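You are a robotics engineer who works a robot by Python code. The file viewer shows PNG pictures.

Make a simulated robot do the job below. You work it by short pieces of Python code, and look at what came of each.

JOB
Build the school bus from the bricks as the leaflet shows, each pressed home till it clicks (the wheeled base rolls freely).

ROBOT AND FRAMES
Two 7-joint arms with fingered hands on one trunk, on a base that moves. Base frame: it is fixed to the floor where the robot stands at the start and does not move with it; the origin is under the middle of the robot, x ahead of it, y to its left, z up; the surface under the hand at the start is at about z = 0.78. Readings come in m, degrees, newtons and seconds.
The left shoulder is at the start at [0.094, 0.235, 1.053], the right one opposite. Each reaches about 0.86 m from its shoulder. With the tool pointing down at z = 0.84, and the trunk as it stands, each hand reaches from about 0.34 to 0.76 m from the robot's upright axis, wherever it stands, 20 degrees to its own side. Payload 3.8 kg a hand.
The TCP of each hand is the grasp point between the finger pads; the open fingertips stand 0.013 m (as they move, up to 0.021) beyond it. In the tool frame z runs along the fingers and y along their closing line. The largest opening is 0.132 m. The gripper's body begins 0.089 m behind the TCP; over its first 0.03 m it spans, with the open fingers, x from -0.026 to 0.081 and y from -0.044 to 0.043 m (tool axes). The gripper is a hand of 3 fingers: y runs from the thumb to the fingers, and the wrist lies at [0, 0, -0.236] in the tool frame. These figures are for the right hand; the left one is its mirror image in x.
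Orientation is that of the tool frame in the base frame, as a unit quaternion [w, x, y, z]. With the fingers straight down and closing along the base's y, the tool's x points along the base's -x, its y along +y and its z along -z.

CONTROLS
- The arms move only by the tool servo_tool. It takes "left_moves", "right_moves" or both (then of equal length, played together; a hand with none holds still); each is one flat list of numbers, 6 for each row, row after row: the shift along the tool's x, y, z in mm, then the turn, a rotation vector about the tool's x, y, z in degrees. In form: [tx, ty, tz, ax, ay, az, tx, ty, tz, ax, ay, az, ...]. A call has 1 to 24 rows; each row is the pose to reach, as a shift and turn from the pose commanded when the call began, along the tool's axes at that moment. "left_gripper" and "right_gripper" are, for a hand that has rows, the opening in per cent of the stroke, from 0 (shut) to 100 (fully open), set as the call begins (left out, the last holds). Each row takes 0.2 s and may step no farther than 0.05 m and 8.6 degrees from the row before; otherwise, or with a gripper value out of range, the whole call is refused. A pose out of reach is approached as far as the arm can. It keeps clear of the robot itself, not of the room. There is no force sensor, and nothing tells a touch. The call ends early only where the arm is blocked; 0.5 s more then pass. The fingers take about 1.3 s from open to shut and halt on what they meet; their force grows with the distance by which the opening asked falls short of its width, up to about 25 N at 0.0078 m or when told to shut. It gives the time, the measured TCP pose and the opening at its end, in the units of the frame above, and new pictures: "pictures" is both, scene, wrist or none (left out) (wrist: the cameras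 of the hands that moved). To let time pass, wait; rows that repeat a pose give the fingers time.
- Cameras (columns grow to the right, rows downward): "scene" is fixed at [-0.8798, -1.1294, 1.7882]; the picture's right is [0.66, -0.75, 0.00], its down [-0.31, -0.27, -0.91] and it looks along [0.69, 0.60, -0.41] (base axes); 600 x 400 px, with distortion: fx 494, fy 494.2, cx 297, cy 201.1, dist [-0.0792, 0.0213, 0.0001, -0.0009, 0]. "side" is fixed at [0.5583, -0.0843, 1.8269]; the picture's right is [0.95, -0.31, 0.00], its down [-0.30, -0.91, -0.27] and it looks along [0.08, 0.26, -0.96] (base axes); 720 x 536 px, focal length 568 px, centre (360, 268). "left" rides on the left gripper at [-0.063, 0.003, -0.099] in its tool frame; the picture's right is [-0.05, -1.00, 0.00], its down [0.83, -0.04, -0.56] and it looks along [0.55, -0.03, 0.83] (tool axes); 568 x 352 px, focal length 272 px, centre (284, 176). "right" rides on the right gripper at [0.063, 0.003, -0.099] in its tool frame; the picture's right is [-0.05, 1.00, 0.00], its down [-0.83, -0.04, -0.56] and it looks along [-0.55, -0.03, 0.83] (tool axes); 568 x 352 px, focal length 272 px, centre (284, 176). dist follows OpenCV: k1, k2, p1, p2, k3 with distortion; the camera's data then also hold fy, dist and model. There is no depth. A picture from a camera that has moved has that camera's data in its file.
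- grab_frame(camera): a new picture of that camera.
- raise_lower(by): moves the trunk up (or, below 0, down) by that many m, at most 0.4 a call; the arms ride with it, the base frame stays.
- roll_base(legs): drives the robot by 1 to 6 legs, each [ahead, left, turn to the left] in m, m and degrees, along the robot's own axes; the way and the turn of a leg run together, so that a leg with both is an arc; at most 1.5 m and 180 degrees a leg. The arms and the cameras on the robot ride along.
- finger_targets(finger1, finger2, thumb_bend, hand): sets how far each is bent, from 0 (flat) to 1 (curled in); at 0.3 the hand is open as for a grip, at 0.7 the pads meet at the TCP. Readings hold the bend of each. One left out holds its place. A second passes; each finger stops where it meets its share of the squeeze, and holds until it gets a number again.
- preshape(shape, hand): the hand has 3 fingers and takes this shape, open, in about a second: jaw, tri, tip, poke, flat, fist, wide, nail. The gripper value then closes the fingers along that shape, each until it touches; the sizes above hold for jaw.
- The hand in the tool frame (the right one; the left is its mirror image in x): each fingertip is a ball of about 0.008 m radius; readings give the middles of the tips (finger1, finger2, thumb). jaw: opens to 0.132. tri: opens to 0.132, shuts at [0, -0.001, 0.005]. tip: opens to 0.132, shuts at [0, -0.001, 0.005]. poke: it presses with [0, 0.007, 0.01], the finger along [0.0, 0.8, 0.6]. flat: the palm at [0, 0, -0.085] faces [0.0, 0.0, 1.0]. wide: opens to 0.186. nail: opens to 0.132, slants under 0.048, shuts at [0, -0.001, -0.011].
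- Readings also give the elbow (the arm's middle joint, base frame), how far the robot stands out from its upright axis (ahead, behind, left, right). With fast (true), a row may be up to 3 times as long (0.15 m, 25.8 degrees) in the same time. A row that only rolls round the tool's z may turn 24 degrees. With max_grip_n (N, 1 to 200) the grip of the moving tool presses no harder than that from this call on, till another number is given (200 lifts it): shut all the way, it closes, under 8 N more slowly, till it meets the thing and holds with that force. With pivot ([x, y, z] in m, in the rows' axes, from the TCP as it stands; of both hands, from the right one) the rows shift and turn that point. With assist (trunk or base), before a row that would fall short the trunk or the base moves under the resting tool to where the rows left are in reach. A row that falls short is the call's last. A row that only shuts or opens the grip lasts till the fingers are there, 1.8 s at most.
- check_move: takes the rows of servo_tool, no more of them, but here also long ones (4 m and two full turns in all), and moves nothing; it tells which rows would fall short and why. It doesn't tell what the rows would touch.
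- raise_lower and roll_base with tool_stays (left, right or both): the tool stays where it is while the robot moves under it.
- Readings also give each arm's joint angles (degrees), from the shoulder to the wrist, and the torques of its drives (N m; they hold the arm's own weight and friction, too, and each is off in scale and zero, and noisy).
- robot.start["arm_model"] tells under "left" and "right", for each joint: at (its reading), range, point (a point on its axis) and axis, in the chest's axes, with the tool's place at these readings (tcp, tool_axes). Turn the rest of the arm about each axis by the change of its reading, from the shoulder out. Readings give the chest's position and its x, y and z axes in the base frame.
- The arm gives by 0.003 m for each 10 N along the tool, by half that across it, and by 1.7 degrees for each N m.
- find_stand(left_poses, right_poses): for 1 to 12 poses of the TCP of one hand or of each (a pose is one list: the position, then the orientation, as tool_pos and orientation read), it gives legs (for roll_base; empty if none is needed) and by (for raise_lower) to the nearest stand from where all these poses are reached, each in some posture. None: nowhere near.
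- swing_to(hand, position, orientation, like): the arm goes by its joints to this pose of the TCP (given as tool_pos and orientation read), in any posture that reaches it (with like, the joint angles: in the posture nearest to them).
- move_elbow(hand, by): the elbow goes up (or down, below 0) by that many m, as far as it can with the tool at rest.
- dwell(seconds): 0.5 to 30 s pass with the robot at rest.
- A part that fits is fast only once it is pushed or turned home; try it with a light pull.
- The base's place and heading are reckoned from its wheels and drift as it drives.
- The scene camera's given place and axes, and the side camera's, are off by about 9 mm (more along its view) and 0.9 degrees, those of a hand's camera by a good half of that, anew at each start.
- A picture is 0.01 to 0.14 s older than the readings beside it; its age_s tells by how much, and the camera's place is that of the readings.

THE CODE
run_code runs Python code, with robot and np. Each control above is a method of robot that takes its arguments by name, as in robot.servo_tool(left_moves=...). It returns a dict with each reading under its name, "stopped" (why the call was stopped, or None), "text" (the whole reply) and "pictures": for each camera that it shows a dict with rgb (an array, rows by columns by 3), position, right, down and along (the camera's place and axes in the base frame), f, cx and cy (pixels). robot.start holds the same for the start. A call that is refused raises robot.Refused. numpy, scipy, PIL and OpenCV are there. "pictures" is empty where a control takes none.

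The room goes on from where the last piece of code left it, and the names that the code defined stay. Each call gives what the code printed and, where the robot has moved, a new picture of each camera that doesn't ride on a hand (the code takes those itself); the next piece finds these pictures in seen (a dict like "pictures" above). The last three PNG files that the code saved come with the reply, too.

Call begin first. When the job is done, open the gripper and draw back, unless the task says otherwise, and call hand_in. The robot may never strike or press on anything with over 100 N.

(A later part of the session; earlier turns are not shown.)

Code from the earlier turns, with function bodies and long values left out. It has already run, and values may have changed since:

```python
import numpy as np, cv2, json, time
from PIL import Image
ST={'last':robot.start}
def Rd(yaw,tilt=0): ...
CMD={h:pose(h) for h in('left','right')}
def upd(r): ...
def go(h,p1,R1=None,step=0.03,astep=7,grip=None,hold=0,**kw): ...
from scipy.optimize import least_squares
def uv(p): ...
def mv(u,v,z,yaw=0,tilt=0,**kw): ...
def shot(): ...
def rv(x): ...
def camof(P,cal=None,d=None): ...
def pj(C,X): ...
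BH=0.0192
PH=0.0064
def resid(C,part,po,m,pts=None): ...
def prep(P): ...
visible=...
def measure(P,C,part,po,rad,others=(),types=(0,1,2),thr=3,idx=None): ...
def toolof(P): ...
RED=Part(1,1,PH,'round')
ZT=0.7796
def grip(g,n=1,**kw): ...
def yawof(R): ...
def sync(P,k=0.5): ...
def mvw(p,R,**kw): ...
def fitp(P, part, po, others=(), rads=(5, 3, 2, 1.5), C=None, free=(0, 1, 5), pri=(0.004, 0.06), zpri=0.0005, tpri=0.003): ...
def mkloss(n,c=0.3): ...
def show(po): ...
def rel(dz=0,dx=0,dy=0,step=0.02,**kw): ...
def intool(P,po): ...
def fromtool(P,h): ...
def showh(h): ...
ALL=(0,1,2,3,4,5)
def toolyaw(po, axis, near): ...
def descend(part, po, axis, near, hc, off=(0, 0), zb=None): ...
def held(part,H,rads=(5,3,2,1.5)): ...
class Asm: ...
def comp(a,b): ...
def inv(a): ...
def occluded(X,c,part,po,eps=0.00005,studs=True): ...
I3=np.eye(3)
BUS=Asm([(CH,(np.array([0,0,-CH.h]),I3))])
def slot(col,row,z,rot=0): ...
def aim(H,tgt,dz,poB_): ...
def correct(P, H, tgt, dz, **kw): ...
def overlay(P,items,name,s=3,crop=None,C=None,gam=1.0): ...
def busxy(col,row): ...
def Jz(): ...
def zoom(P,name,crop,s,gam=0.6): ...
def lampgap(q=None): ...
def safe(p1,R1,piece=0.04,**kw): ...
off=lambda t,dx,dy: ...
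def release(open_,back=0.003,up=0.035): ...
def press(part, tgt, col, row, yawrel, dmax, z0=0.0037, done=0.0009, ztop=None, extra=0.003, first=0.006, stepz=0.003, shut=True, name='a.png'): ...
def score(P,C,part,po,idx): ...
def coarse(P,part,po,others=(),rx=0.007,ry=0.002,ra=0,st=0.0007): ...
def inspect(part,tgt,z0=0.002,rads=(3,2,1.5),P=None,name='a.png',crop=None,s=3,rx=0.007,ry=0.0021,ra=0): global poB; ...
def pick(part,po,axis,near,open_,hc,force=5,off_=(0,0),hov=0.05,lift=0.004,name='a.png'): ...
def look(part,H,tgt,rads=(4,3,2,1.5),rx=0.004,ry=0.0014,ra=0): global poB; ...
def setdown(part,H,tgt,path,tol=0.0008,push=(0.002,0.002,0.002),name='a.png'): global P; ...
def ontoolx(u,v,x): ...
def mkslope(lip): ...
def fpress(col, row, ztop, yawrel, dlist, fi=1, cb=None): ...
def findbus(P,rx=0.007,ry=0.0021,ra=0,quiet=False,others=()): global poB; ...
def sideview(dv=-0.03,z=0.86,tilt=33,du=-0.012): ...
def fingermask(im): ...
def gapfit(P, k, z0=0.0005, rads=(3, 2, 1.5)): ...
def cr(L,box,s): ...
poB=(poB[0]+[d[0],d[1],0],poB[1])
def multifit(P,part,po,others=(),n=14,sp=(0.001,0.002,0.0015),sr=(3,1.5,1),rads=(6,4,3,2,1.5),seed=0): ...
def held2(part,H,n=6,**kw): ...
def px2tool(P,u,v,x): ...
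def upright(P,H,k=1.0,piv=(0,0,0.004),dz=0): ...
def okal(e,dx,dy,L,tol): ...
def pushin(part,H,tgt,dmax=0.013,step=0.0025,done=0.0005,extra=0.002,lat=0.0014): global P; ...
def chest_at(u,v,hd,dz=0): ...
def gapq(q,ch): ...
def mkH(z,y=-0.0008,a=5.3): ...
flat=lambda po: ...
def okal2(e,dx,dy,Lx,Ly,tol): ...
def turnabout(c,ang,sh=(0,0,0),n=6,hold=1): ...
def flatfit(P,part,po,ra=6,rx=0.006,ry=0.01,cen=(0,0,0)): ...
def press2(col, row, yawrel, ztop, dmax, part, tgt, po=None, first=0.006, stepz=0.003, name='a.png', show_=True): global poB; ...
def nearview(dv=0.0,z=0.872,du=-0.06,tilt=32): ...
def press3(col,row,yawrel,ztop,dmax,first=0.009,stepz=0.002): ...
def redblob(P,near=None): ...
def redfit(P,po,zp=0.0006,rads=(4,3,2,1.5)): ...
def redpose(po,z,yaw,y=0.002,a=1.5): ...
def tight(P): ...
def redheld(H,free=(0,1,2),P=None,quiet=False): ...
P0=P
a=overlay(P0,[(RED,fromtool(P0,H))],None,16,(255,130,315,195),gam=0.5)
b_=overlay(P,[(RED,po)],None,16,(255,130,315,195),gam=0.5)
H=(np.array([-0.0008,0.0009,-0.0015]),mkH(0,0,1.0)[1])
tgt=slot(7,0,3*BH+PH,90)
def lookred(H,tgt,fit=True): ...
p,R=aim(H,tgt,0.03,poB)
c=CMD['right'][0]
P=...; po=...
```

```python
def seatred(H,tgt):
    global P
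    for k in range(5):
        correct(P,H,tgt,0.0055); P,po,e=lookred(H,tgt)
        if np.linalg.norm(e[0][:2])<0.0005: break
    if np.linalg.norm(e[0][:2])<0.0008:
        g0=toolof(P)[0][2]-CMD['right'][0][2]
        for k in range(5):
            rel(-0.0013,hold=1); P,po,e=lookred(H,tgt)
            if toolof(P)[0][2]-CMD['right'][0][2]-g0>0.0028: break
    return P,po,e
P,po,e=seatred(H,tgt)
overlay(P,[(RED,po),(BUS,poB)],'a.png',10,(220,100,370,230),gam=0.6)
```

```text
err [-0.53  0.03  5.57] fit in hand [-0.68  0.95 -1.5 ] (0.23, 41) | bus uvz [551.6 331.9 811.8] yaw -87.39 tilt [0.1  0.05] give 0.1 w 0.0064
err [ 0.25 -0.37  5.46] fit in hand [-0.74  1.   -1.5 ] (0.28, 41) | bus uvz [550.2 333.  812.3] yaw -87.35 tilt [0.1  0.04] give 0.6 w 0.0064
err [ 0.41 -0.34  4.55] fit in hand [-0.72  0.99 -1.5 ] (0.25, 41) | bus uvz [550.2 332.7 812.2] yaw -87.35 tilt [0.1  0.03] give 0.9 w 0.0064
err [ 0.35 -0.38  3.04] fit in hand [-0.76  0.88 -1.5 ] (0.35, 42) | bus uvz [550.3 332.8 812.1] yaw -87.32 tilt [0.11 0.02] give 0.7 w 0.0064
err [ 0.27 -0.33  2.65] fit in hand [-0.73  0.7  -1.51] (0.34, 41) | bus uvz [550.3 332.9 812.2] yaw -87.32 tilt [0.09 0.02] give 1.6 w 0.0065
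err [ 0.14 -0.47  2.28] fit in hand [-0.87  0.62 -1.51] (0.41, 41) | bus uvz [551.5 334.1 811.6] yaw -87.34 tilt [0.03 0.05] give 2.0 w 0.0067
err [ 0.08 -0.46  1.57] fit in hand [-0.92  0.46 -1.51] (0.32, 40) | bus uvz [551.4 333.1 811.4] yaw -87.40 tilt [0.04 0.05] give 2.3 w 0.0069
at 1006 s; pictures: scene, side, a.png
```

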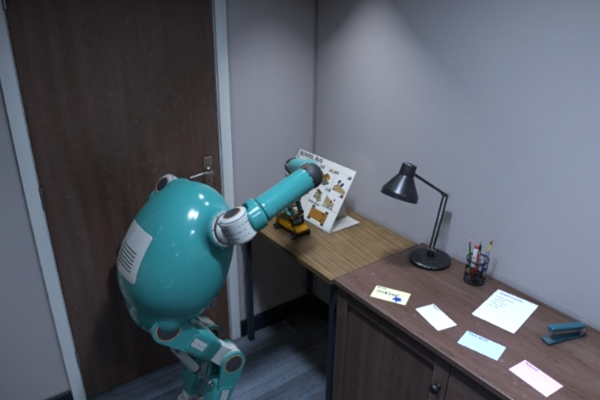

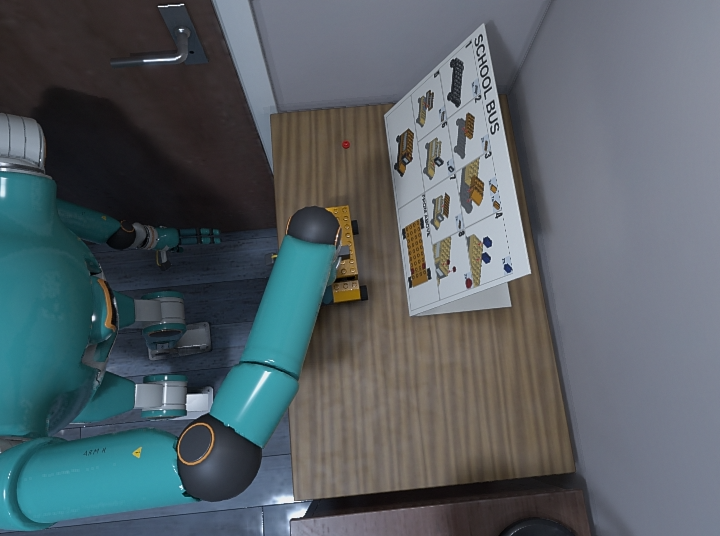

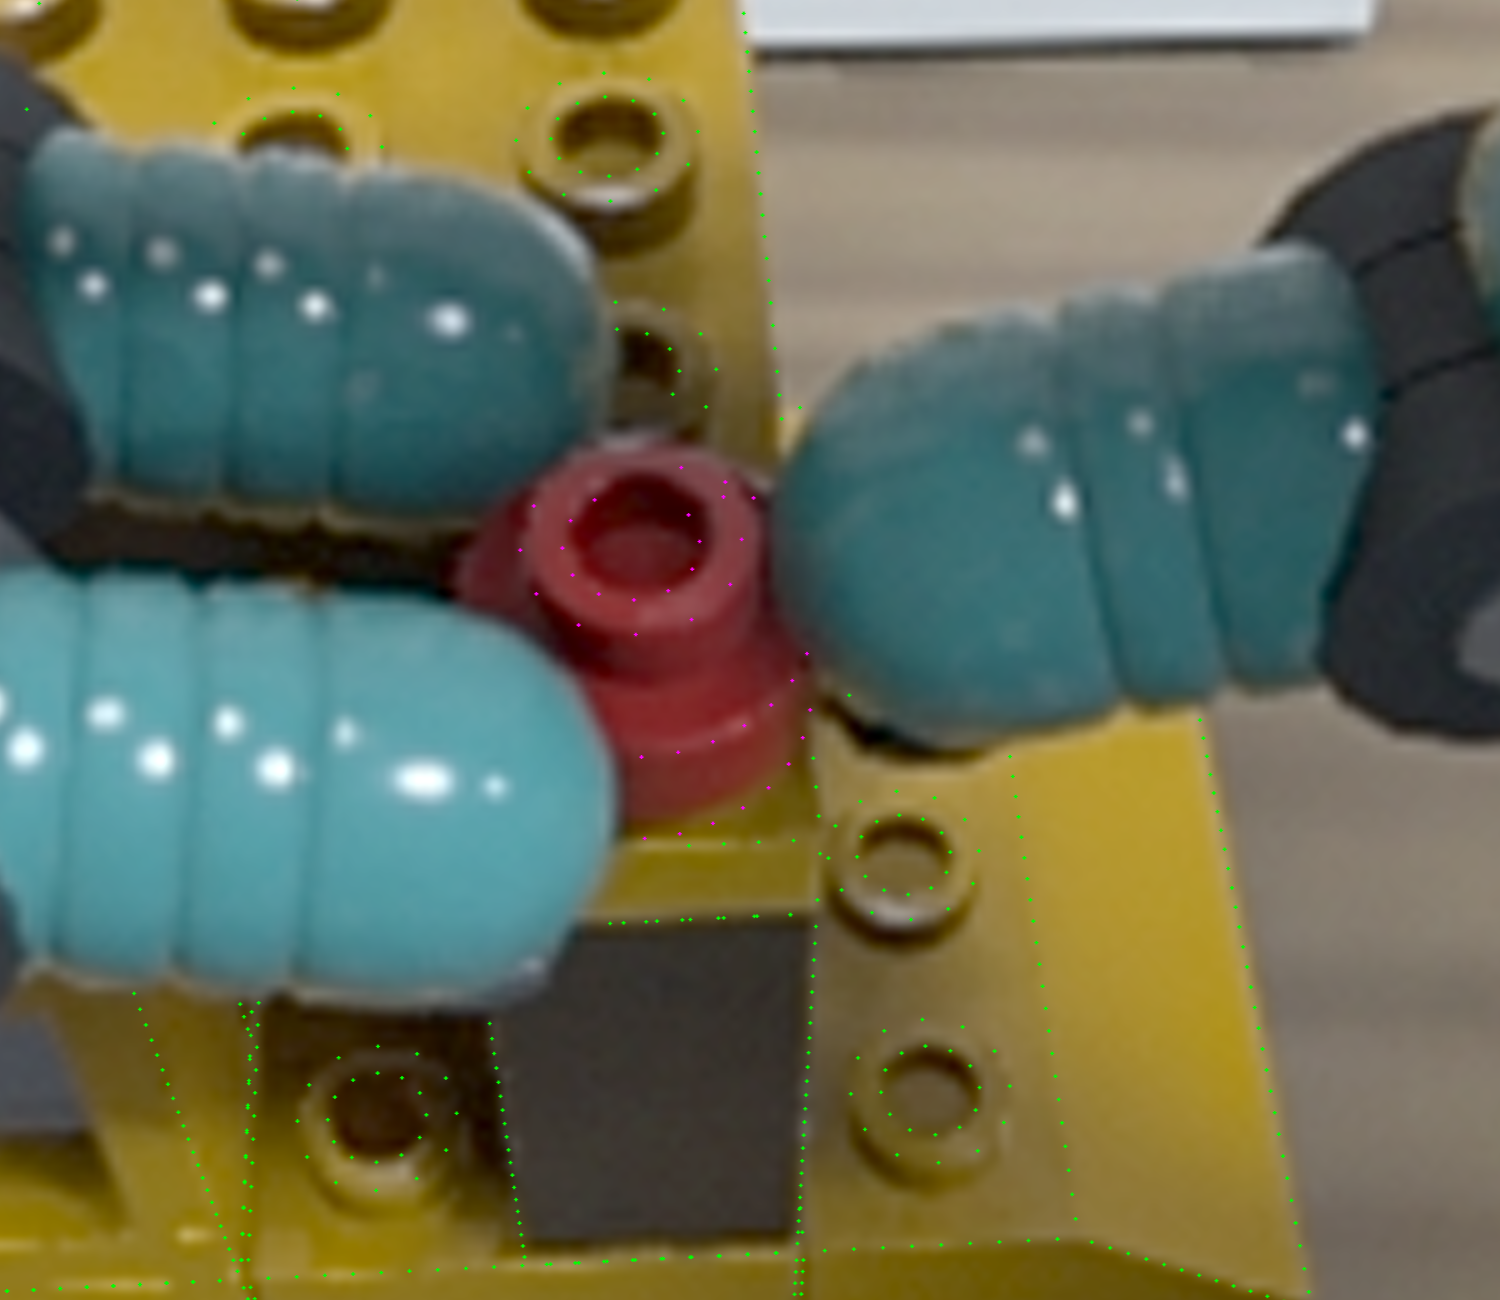

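```python
rel(0.0018,hold=1); grip(11,2); rel(0.004,step=0.002); grip(20,1); rel(0.012,step=0.006,hold=2)
def redseat(tgt,z0=0.002,P=None,name='a.png',s=14):
    P=P or shot(); g=lambda z:comp(poB,(tgt[0]+[0,0,z],tgt[1])); findbus(P,0.005,0.0014,quiet=True,others=[(RED,g(z0))]); tight(P); C=camof(P)
    mk=lambda x:comp(poB,(tgt[0]+[0,0,x[0]],rv([x[1],x[2],0])@tgt[1])); best=None
    for zz in (0,0.001,0.002,0.003,0.004):
        x=np.array([zz,0,0])
        for rad in (2.5,1.5,1.5):
            m=measure(P,C,RED,mk(x),rad,[])
            x=least_squares(lambda x:np.r_[resid(C,RED,mk(x),m)*m['w'],0.6*x/[0.01,0.08,0.08]],x,loss=mkloss(3),x_scale=[1e-3,1e-2,1e-2]).x
        sc=score(P,C,RED,mk(x),visible(P,C,RED,mk(x)))
        if best is None or sc>best[0]: best=(sc,x,np.median(np.abs(resid(C,RED,mk(x),m))),len(m['w']))
    sc,x,rs,n=best; print('lamp gap %.2f tilt'%(x[0]*1000),np.degrees(x[1:]).round(1),round(rs,2),n,'bus',show(poB))
    u_,v_=pj(C,mk(x)[0][None])[0].astype(int)
    if name:
        cr=(max(0,u_-32),max(0,v_-40),u_+32,v_+25); a=overlay(P,[(RED,mk(x)),(BUS,poB)],None,s,cr,gam=0.6); b_=overlay(P,[],None,s,cr,gam=0.6); Image.fromarray(np.hstack([a,b_])).save(name)
    return P,x
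P,x=redseat(tgt)
```

```text
lamp gap 5.11 tilt [-0.6  1.4] 0.5 32 bus uvz [550.5 339.8 812. ] yaw -87.27 tilt [0.16 0.04]
at 1012 s; pictures: scene, side, a.png
```

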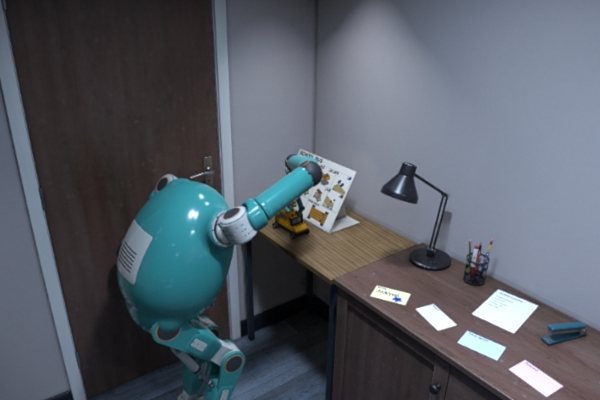

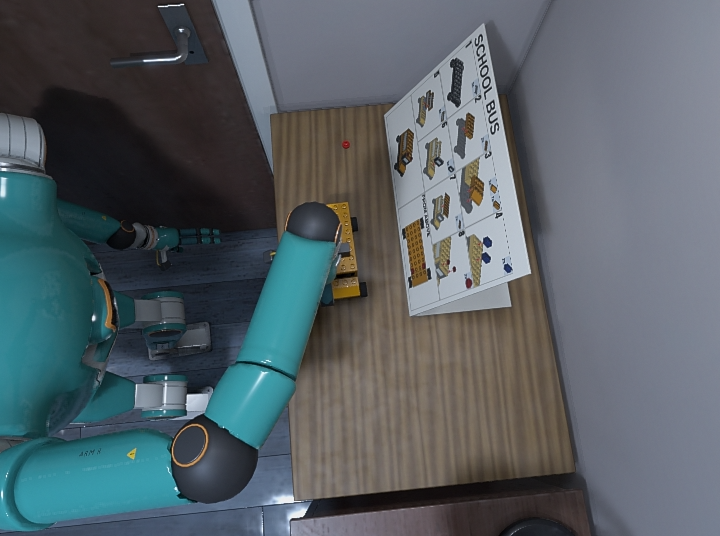

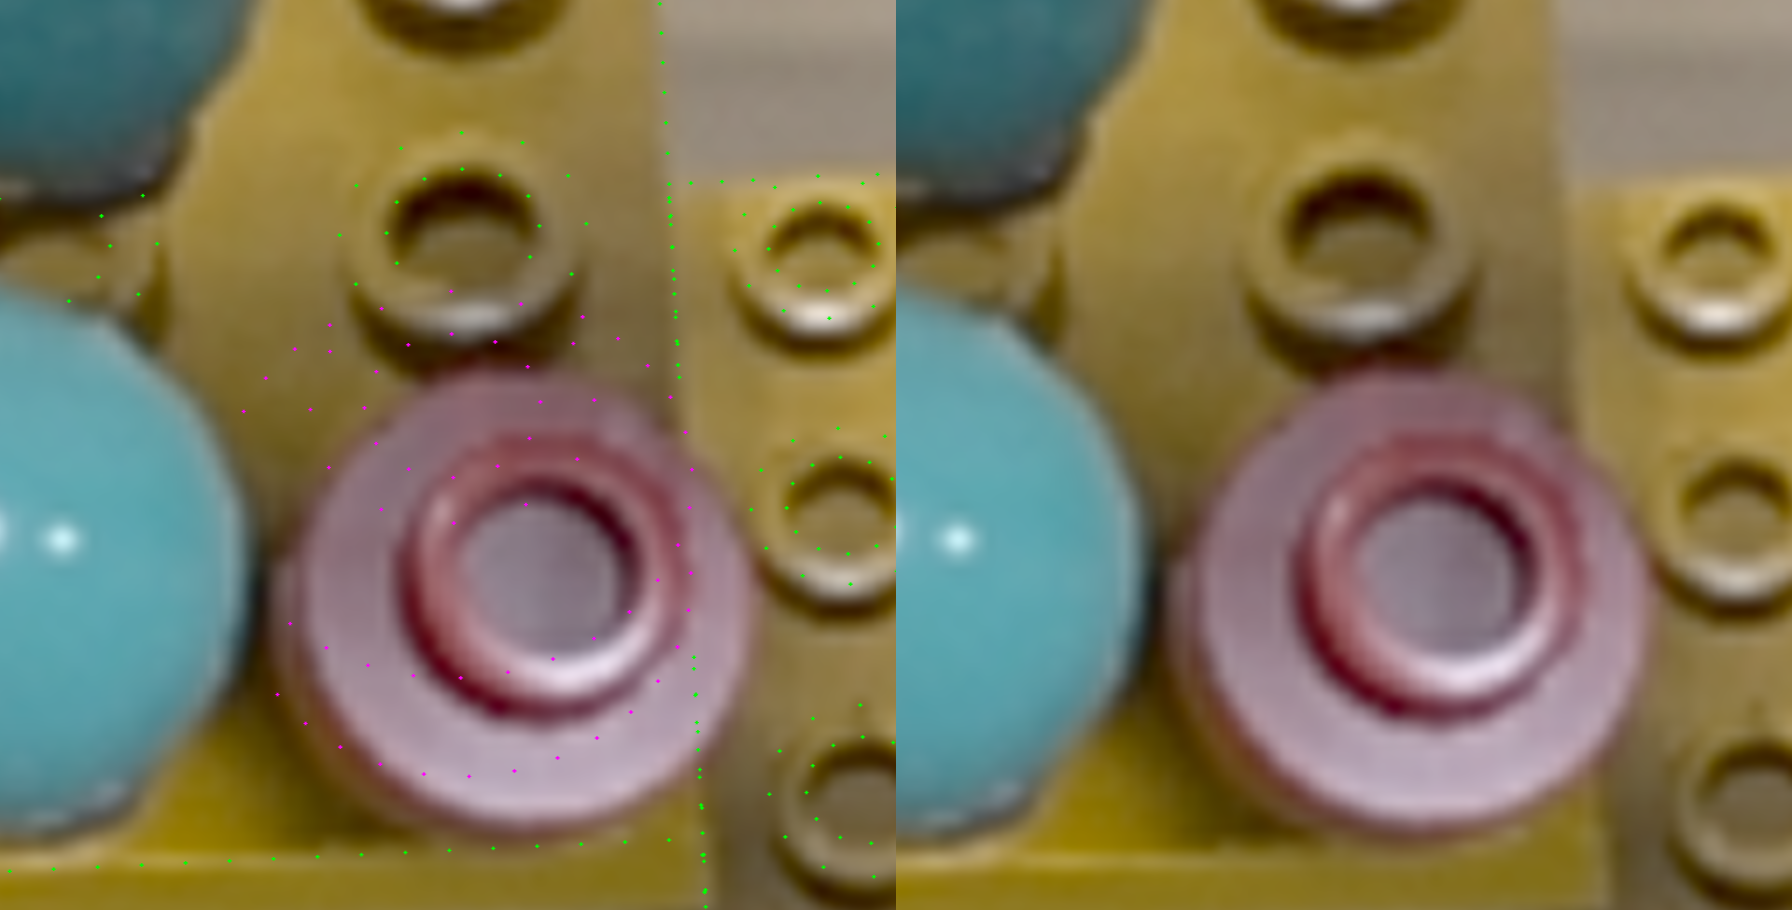

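```python
def red6(P,inits,others=()):
    tight(P); C=camof(P); best=None
    for c0 in inits:
        try: p,q=fitp(P,RED,c0,free=ALL,rads=(4,3,2,1.5),pri=(0.003,0.25))
        except Exception: continue
        s=score(P,C,RED,p,visible(P,C,RED,p))
        if best is None or s>best[0]: best=(s,p,q)
    s,p,q=best; e=comp(inv(comp(poB,(tgt[0],I3))),p); print('rel',(e[0]*1000).round(2),'up',e[1][:,2].round(3),'tilt %.1f'%np.degrees(np.arccos(e[1][2,2])),q,round(s,1)); return p,e
def inits(tl=(15,25,32),az=(-90,-70,-50),zs=(0.003,0.005)):
    out=[]
    for t in tl:
        for a in az:
            for z in zs:
                d=np.array([np.cos(np.radians(a)),np.sin(np.radians(a)),0]); Rr=rv(np.cross([0,0,1],d)*np.radians(t)); out.append(comp(poB,(tgt[0]+[0,0,z]+d*0.0005,Rr)))
    return out
p6,e=red6(P,inits()); Pa=P
rel(0.02); b=uv(poB[0]); mv(b[0]-0.06,b[1]-0.04,0.925,0,15); mv(b[0]-0.075,b[1]-0.04,0.895,0,33,hold=2); P=shot(); findbus(P); p7,e7=red6(P,[comp(poB,comp((tgt[0],I3),e))]+inits())
u_,v_=pj(camof(P),p7[0][None])[0].astype(int); cr=(u_-32,v_-40,u_+32,v_+25)
Image.fromarray(np.hstack([overlay(P,[(RED,p7),(BUS,poB)],None,14,cr,gam=0.6),overlay(P,[],None,14,cr,gam=0.6)])).save('a.png'); zoom(P,'b.png',None,2,0.7)
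```

```text
rel [ 0.77 -0.9   2.78] up [ 0.244 -0.312  0.918] tilt 23.3 (0.21, 65) 34.0
bus uvz [550.6 339.7 811.1] yaw -87.44 tilt [-0.02  0.09] (0.33, 1381)
rel [ 0.9  -0.03  2.88] up [ 0.215 -0.357  0.909] tilt 24.7 (0.22, 61) 40.0
at 1014 s; pictures: scene, side, a.png, b.png
```

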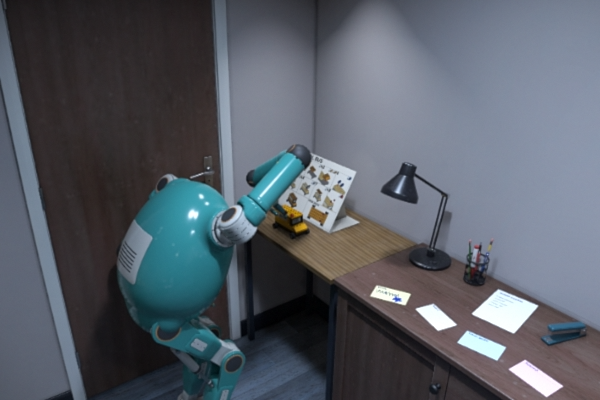

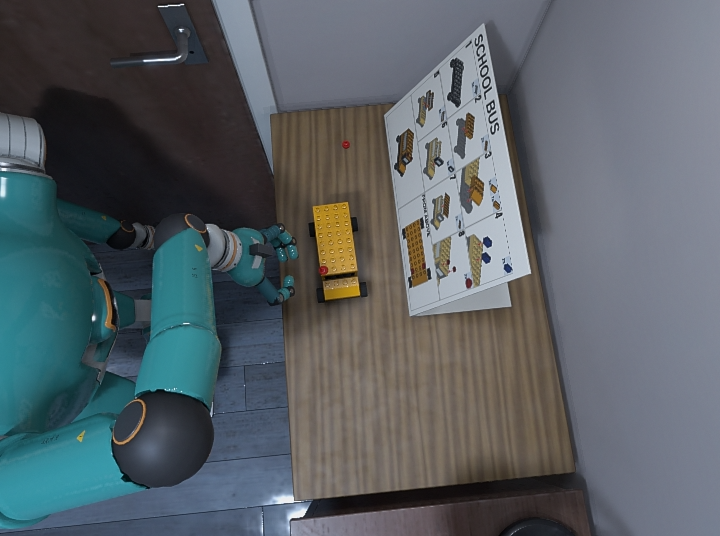

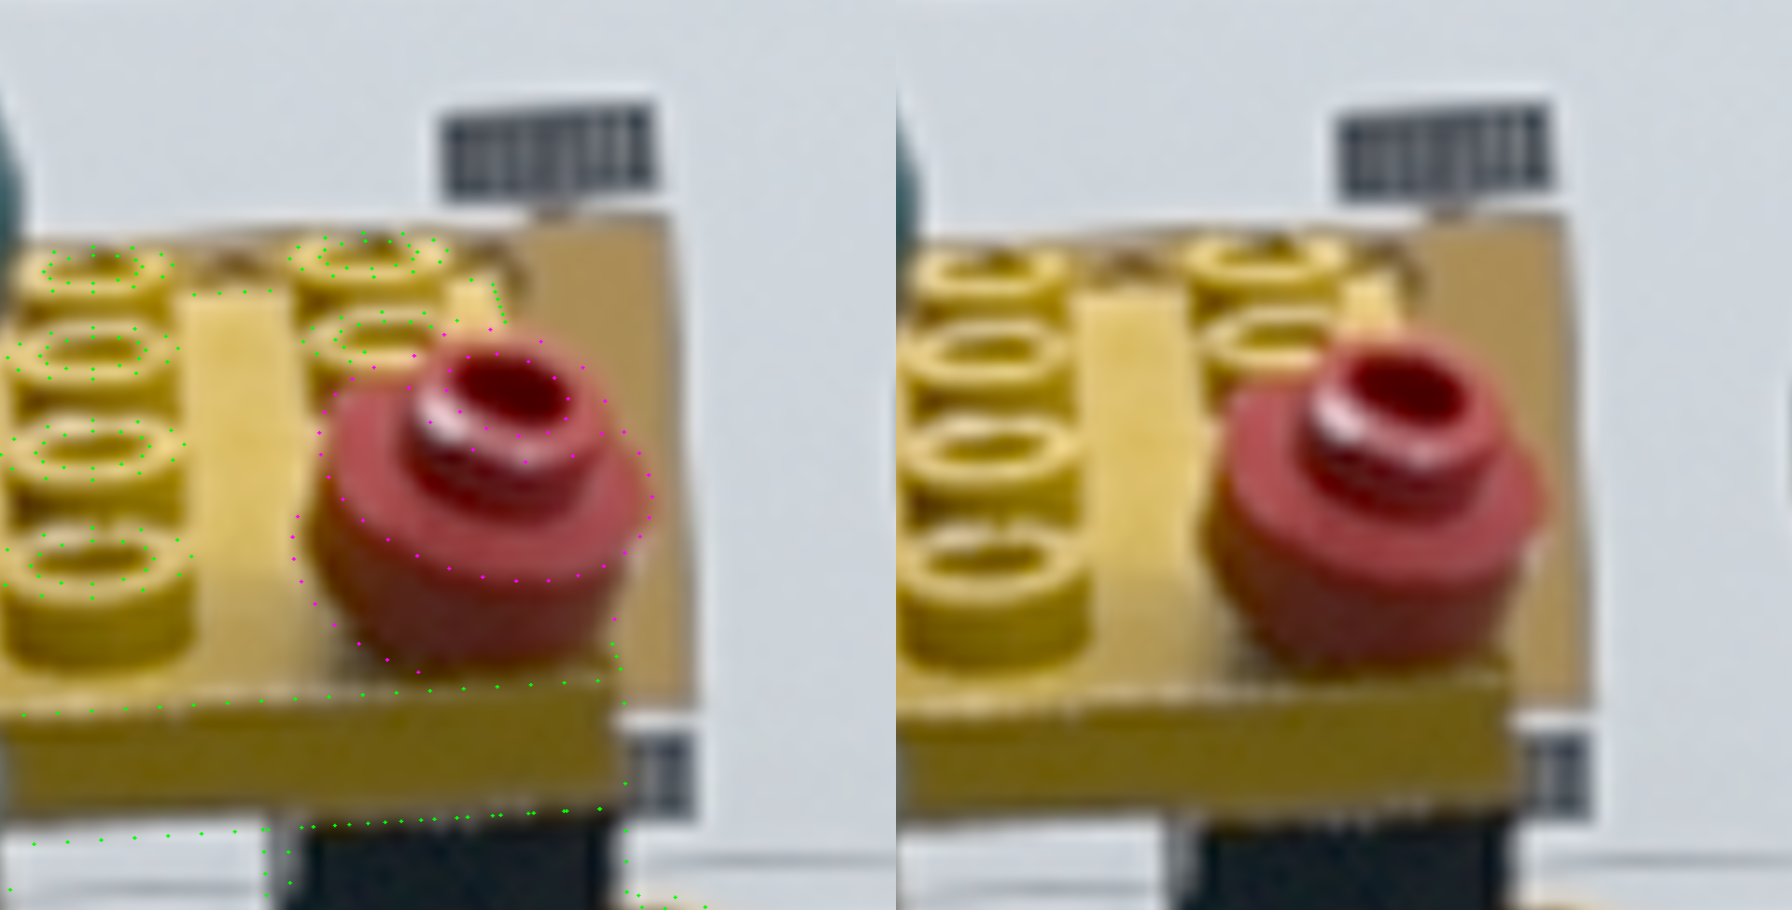

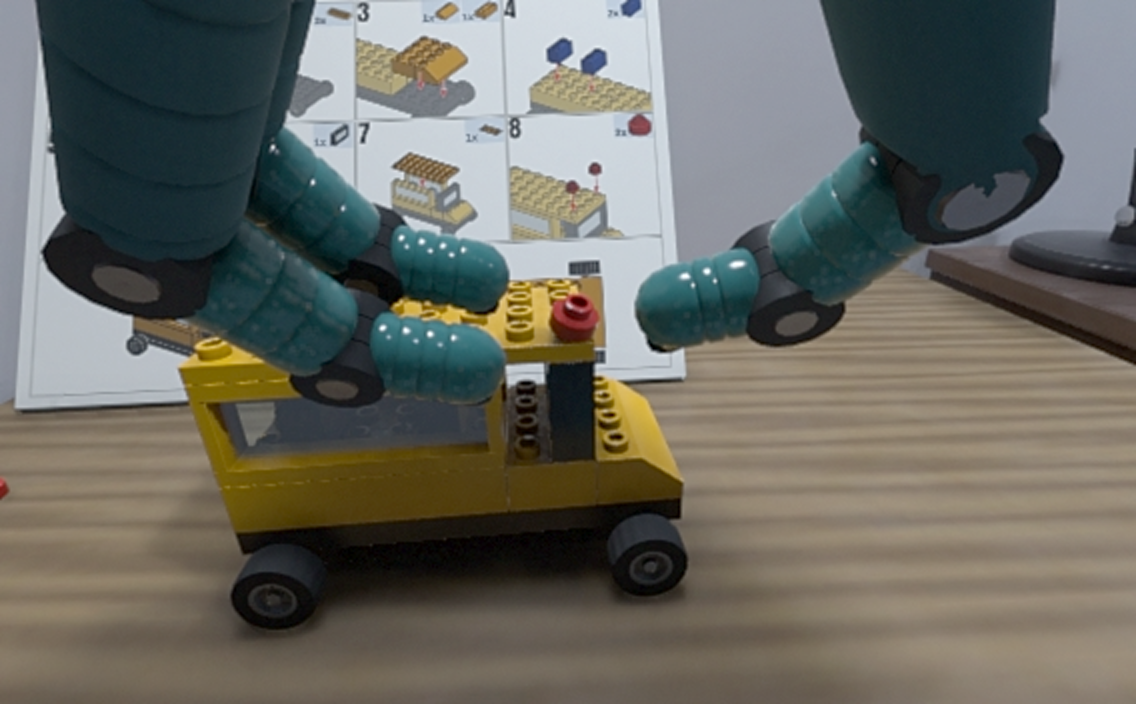

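```python
b=uv(poB[0]); mv(b[0]-0.075,b[1]-0.04,0.945,0,15); mv(b[0]-0.03,b[1]-0.04,0.95,20,0)
upd(robot.preshape(shape='jaw',hand='right')); r=grip(0,2,max_grip_n=8); ft=np.array(r['right_fingertips']); print(ft.ravel())
dB=np.array([0.57,-0.82,0]); dB/=np.linalg.norm(dB); yawd=np.degrees(np.arctan2(-dB[1],-dB[0]))
ZR=0.8114+3*BH+PH
def nailpose(along,h,side=0):
    # finger 1's nail at 'along' (m) from the stud's axis in direction dB, h over the roof's top
    R=Rd(yawof(poB[1])+yawd); c=poB[0]+poB[1]@(tgt[0]+dB*along+np.array([-dB[1],dB[0],0])*side); t=np.array([0.0113,ft[0,1],0])
    p=c-R@t; p[2]=ZR+h+0.0145; return p,R
p,R=nailpose(0.0035,0.03); mvw(p,R,hold=2); P=shot(); sync(P,0.7); findbus(P)
p,R=nailpose(0.0035,0.0185); mvw(p,R,step=0.005,hold=2); P=shot(); findbus(P); print(uv(R[:,0]),uv(poB[1]@dB))
p6,e=red6(P,[comp(poB,comp((tgt[0],I3),e))]); print(showh(intool(P,comp(poB,tgt))))
overlay(P,[(RED,p6),(BUS,poB)],'a.png',7,(180,110,400,290),gam=0.6)
```

```text
[ 0.0125  0.0019  0.0045 -0.0122  0.0016  0.0039  0.0003 -0.0048  0.0025]
bus uvz [550.7 339.5 811.9] yaw -87.35 tilt [0.11 0.04] (0.27, 1223)
bus uvz [550.5 339.8 811.8] yaw -87.24 tilt [0.11 0.07] (0.25, 1234)
[-0.7938 -0.6081  0.    ] [-0.7927 -0.6096  0.0024]
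rel [ 0.32 -0.85  2.43] up [ 0.268 -0.301  0.915] tilt 23.8 (0.13, 34) 37.1
in tool [ 8.05  2.07 32.6 ] up [ 0.02 -0.17] xaxis [-0.8195 -0.5731  0.0014]
at 1025 s; pictures: scene, side, a.png
```

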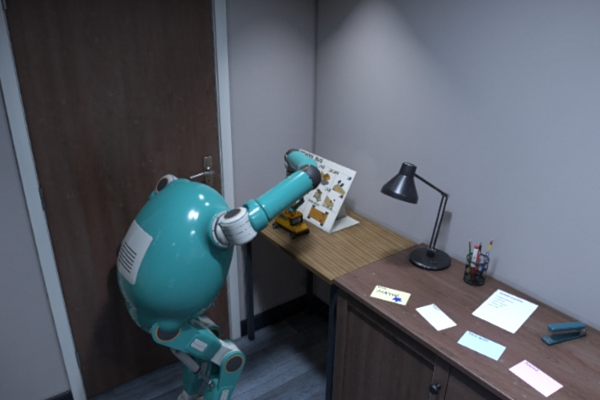

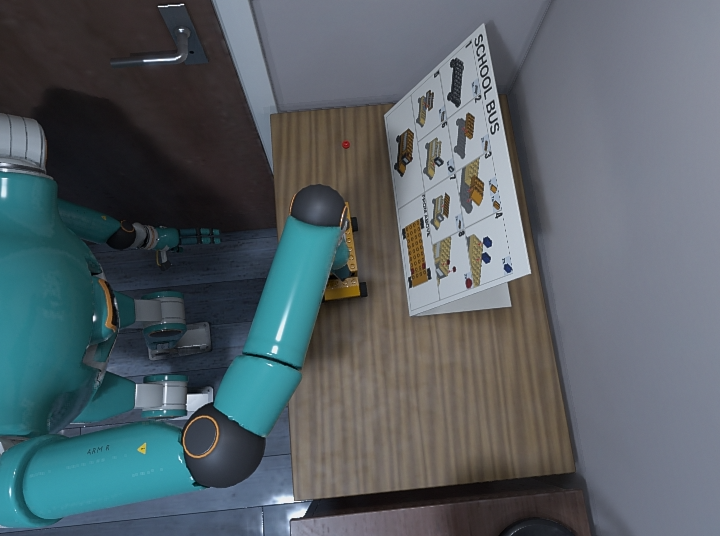

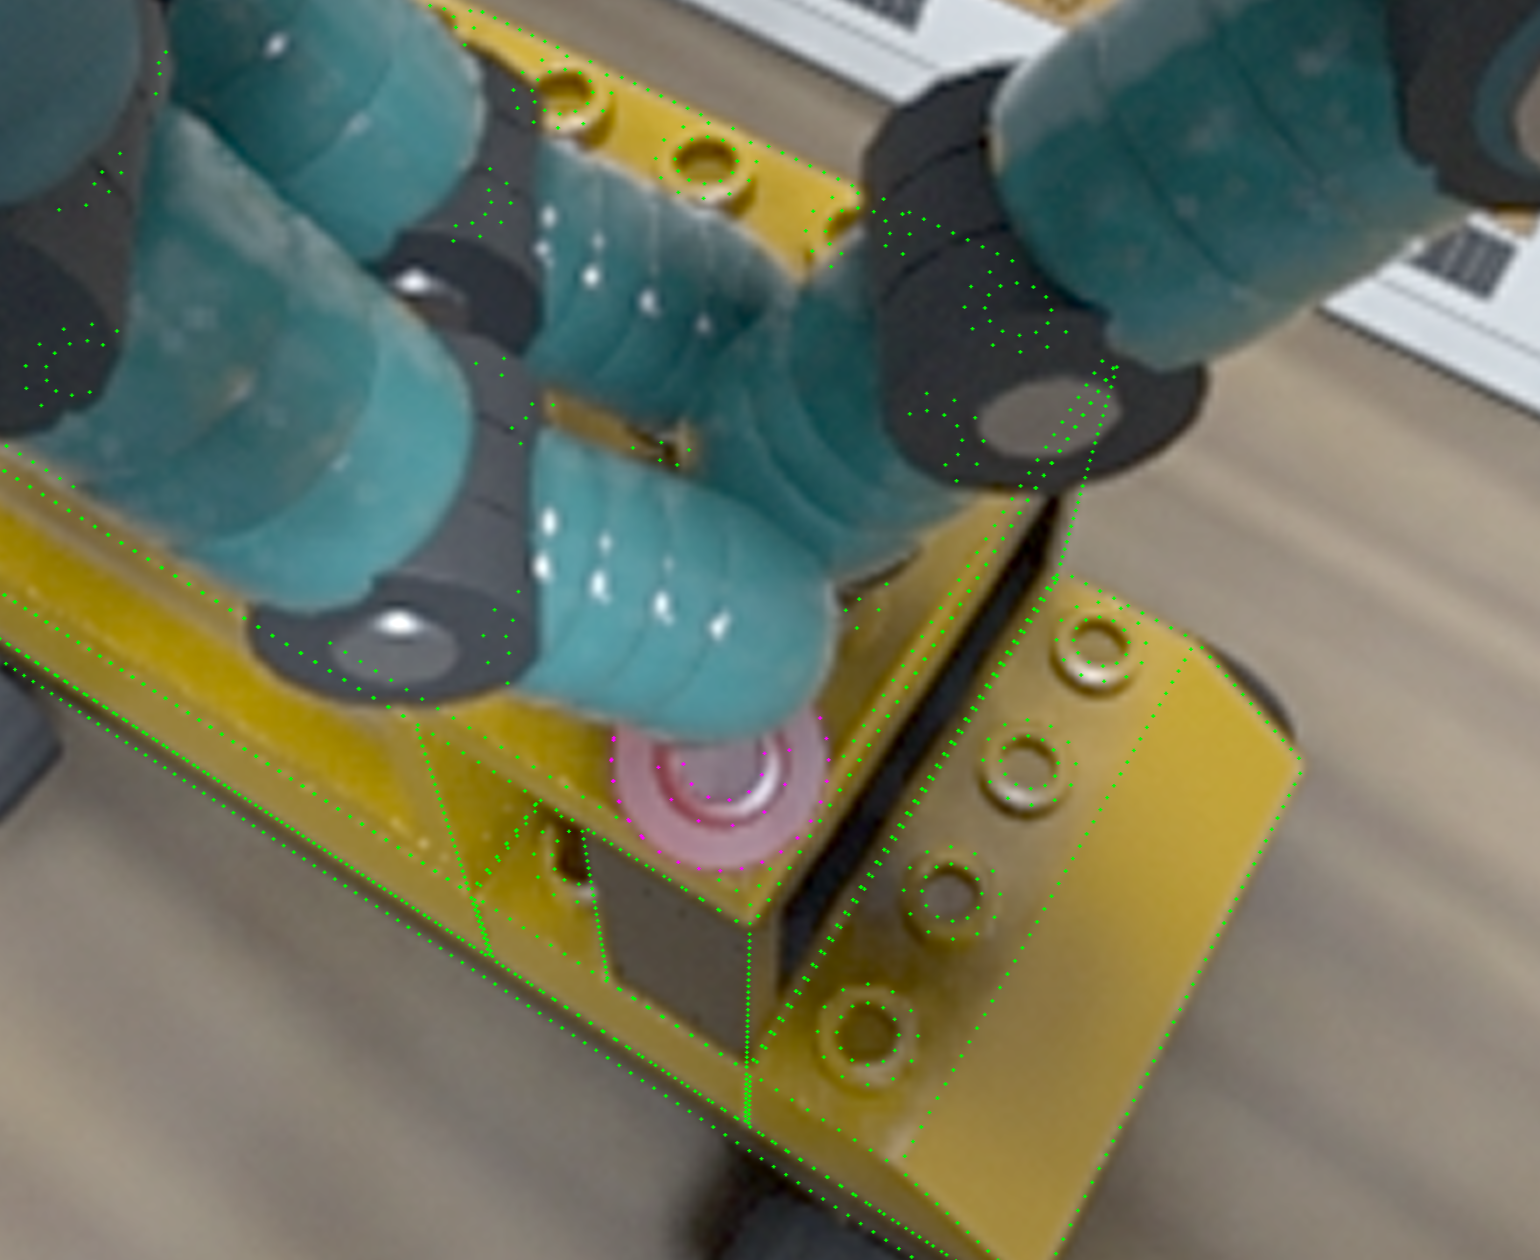

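```python
strip=[]
def stepred(dal,dz):
    global e,P
    dw=poB[1]@dB*dal; rel(dz,dw[0],dw[1],step=0.001,hold=1); P=shot(); findbus(P,0.004,0.0014,quiet=True)
    p0=comp(poB,comp((tgt[0],I3),e)); ax=poB[1]@np.cross(dB,[0,0,1])
    p6,e=red6(P,[p0]+[(p0[0]+[0,0,z],rv(ax*np.radians(a))@p0[1]) for a in (4,9,15) for z in (-0.001,0.0005)])
    h=intool(P,comp(poB,tgt)); print('   stud in tool',(h[0]*1000).round(1),'give %.1f'%((toolof(P)[0][2]-CMD['right'][0][2])*1000),show(poB))
    strip.append(overlay(P,[(RED,p6)],None,7,(245,180,325,250),gam=0.6))
stepred(0,-0.0025); stepred(0,-0.0017); stepred(-0.0012,-0.001); stepred(-0.0012,-0.001)
Image.fromarray(np.vstack([np.hstack(strip[:2]),np.hstack(strip[2:])])).save('a.png')
```

```text
rel [ 0.56 -0.93  2.13] up [ 0.226 -0.283  0.932] tilt 21.2 (0.16, 39) 38.2
   stud in tool [ 8.   2.1 30.5] give 0.7 uvz [549.8 339.7 812. ] yaw -87.37 tilt [0.08 0.07]
rel [ 0.53 -0.66  1.92] up [ 0.21  -0.29   0.934] tilt 21.0 (0.12, 35) 41.4
   stud in tool [ 8.   2.3 28.3] give 0.0 uvz [550.1 339.5 811.8] yaw -87.33 tilt [0.09 0.1 ]
rel [ 0.16 -0.16  0.48] up [ 0.202 -0.299  0.933] tilt 21.2 (0.14, 36) 36.9
   stud in tool [ 8.7  2.  27.5] give 0.1 uvz [550.4 341.1 811.8] yaw -87.28 tilt [0.09 0.06]
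rel [ 2.11 -0.18  0.81] up [-0.229 -0.027  0.973] tilt 13.3 (0.21, 30) 43.7
   stud in tool [ 8.9  3.8 26.7] give 0.7 uvz [551.5 342.4 812.1] yaw -87.32 tilt [0.1  0.09]
at 1029 s; pictures: scene, side, a.png
```

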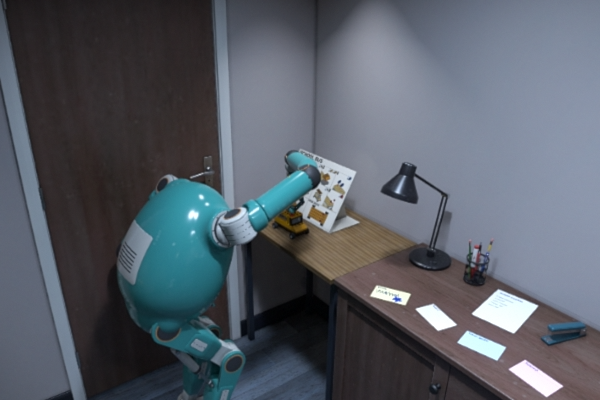

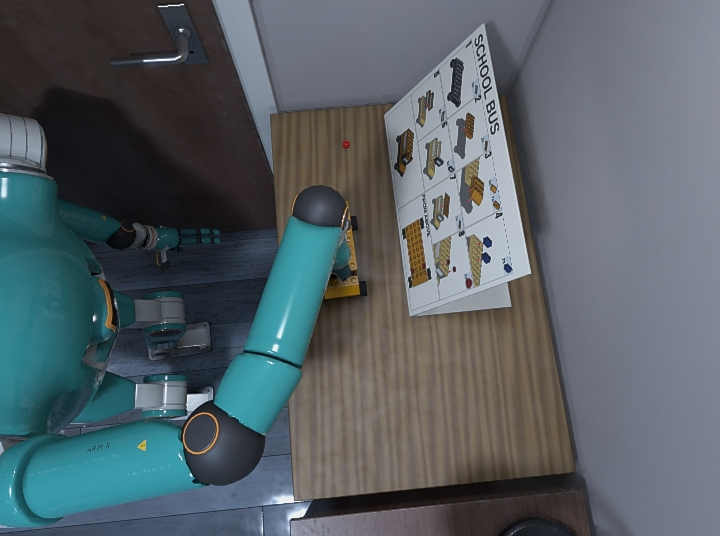

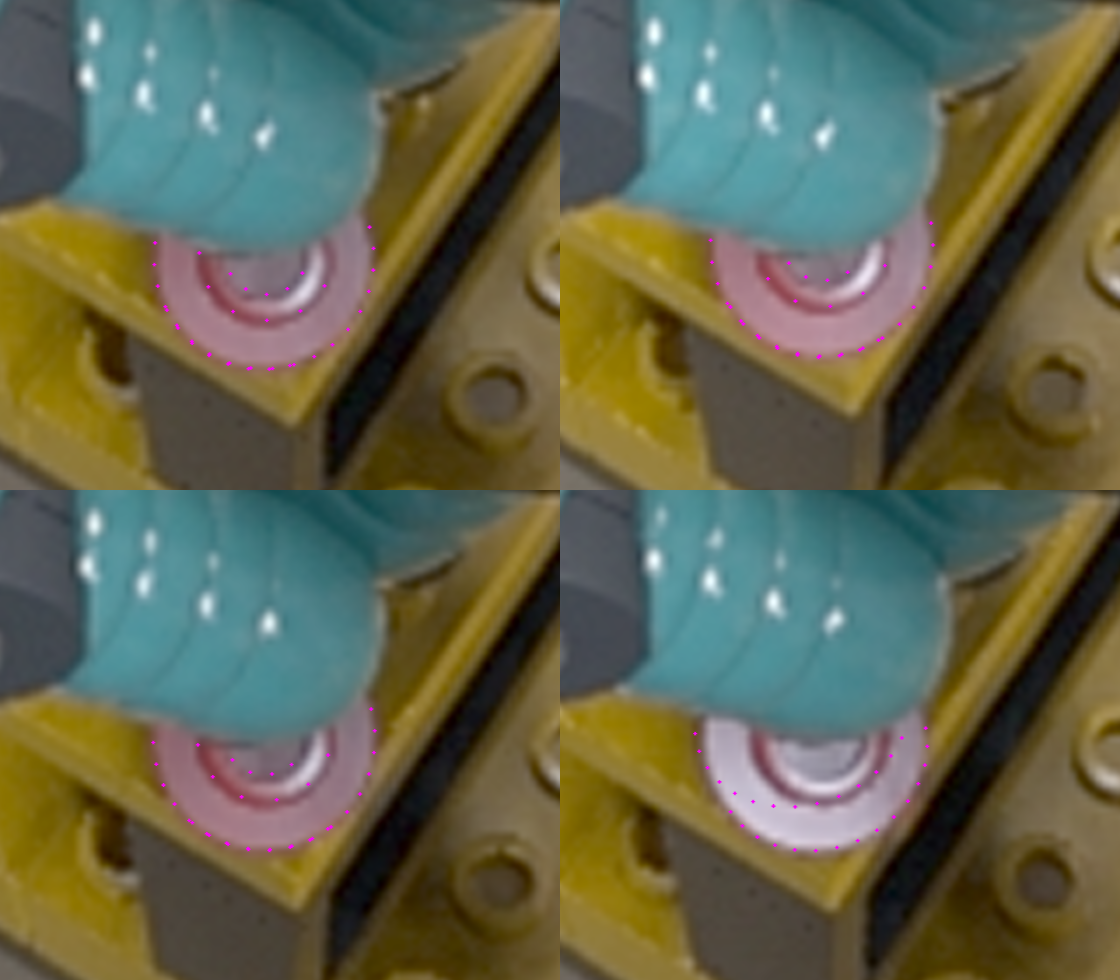

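```python
e=(np.array([0.0006,-0.0006,0.0025]),rv(np.cross([0,0,1],dB)*np.radians(20))); strip=[]
def stepred2(dy,dz,dx=0):
    global P
    dw=poB[1]@[dx,dy,0]; rel(dz,dw[0],dw[1],step=0.001,hold=1); P=shot(); findbus(P,0.004,0.0014,quiet=True)
    h=intool(P,comp(poB,tgt)); print('stud in tool',(h[0]*1000).round(1),'give %.1f'%((toolof(P)[0][2]-CMD['right'][0][2])*1000),show(poB),np.array(ST['last']['right_fingertips'])[0])
    strip.append(overlay(P,[(RED,comp(poB,tgt))],None,7,(245,180,325,250),gam=0.6))
stepred2(0.001,-0.001); stepred2(0.001,-0.001)
Image.fromarray(np.hstack(strip)).save('a.png')
```

```text
stud in tool [ 9.3  4.8 26.4] give 1.2 uvz [550.9 341.8 811.9] yaw -87.35 tilt [0.11 0.1 ] [0.0125 0.0019 0.0045]
stud in tool [12.4  2.6 23.6] give -0.8 uvz [550.8 339.  811.7] yaw -87.24 tilt [0.02 0.01] [0.0125 0.0019 0.0045]
at 1030 s; pictures: scene, side, a.png
```

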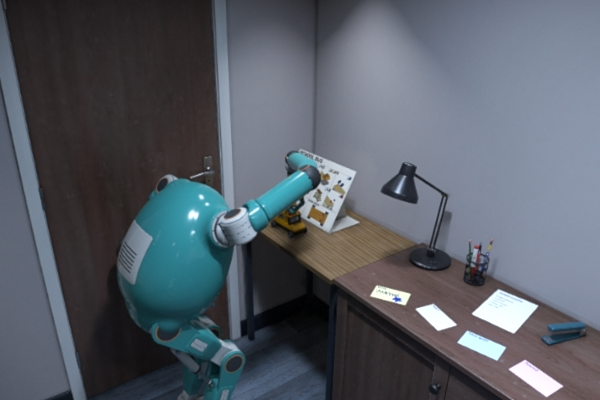

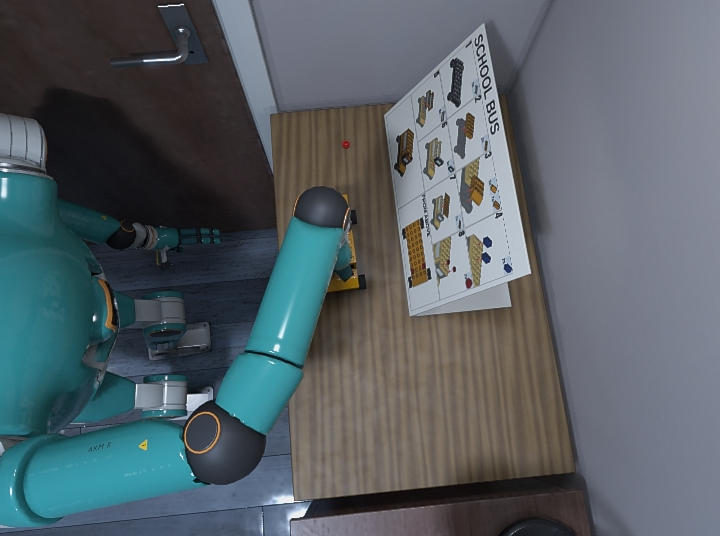

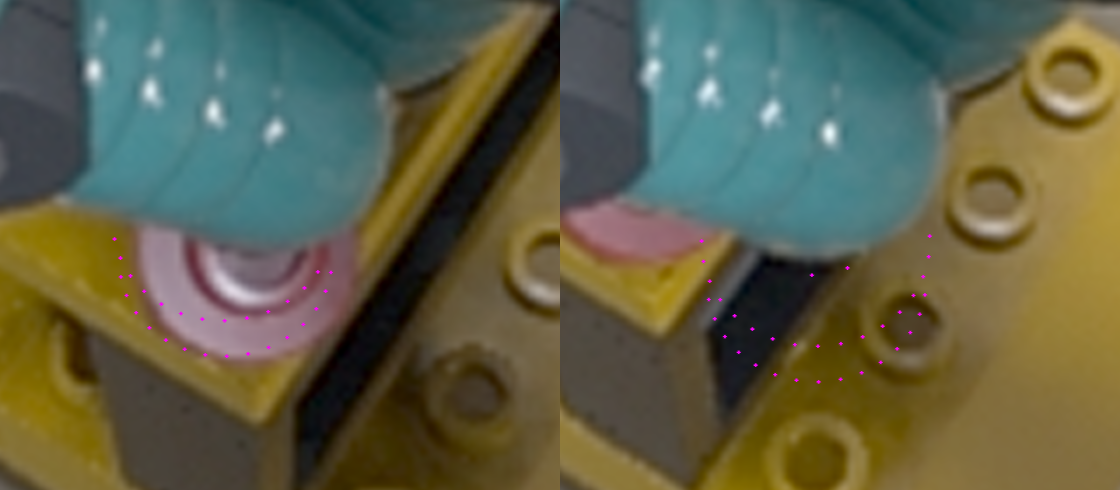

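```python
dw=poB[1]@[0.006,0,0]; rel(0.001,dw[0],dw[1],step=0.002); rel(0.025,dw[0],dw[1],step=0.005,hold=2)
P=shot(); poB=(poB[0]-poB[1][:,0]*0.017,poB[1]); findbus(P,0.007,0.0014)
p6,e=red6(P,inits(tl=(5,15,25),az=(-130,-90,-50,0,60,180),zs=(0.003,)))
u_,v_=pj(camof(P),p6[0][None])[0].astype(int); cr=(u_-32,v_-40,u_+32,v_+25)
Image.fromarray(np.hstack([overlay(P,[(RED,p6),(BUS,poB)],None,14,cr,gam=0.6),overlay(P,[],None,14,cr,gam=0.6)])).save('b.png')
b=uv(poB[0]); mv(b[0]-0.06,b[1]-0.04,0.935,0,15,grip=60); mv(b[0]-0.075,b[1]-0.04,0.89,0,33,hold=2); P=shot(); findbus(P); p7,e=red6(P,[comp(poB,comp((tgt[0],I3),e))]+inits(tl=(5,15,25),az=(-130,-90,-50,0),zs=(0.003,)))
u_,v_=pj(camof(P),p7[0][None])[0].astype(int); cr=(u_-32,v_-40,u_+32,v_+25)
Image.fromarray(np.hstack([overlay(P,[(RED,p7),(BUS,poB)],None,14,cr,gam=0.6),overlay(P,[],None,14,cr,gam=0.6)])).save('a.png')
```

```text
bus uvz [550.3 355.3 811.7] yaw -87.33 tilt [0.06 0.01] (0.26, 1226)
rel [ 2.44 -0.66  3.2 ] up [0.081 0.365 0.927] tilt 22.0 (0.56, 39) 26.0
bus uvz [549.6 354.9 811.7] yaw -87.34 tilt [-0.01  0.07] (0.31, 1601)
rel [1.87 2.04 3.21] up [ 0.342 -0.26   0.903] tilt 25.4 (0.21, 65) 36.1
at 1036 s; pictures: scene, side, b.png, a.png
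```

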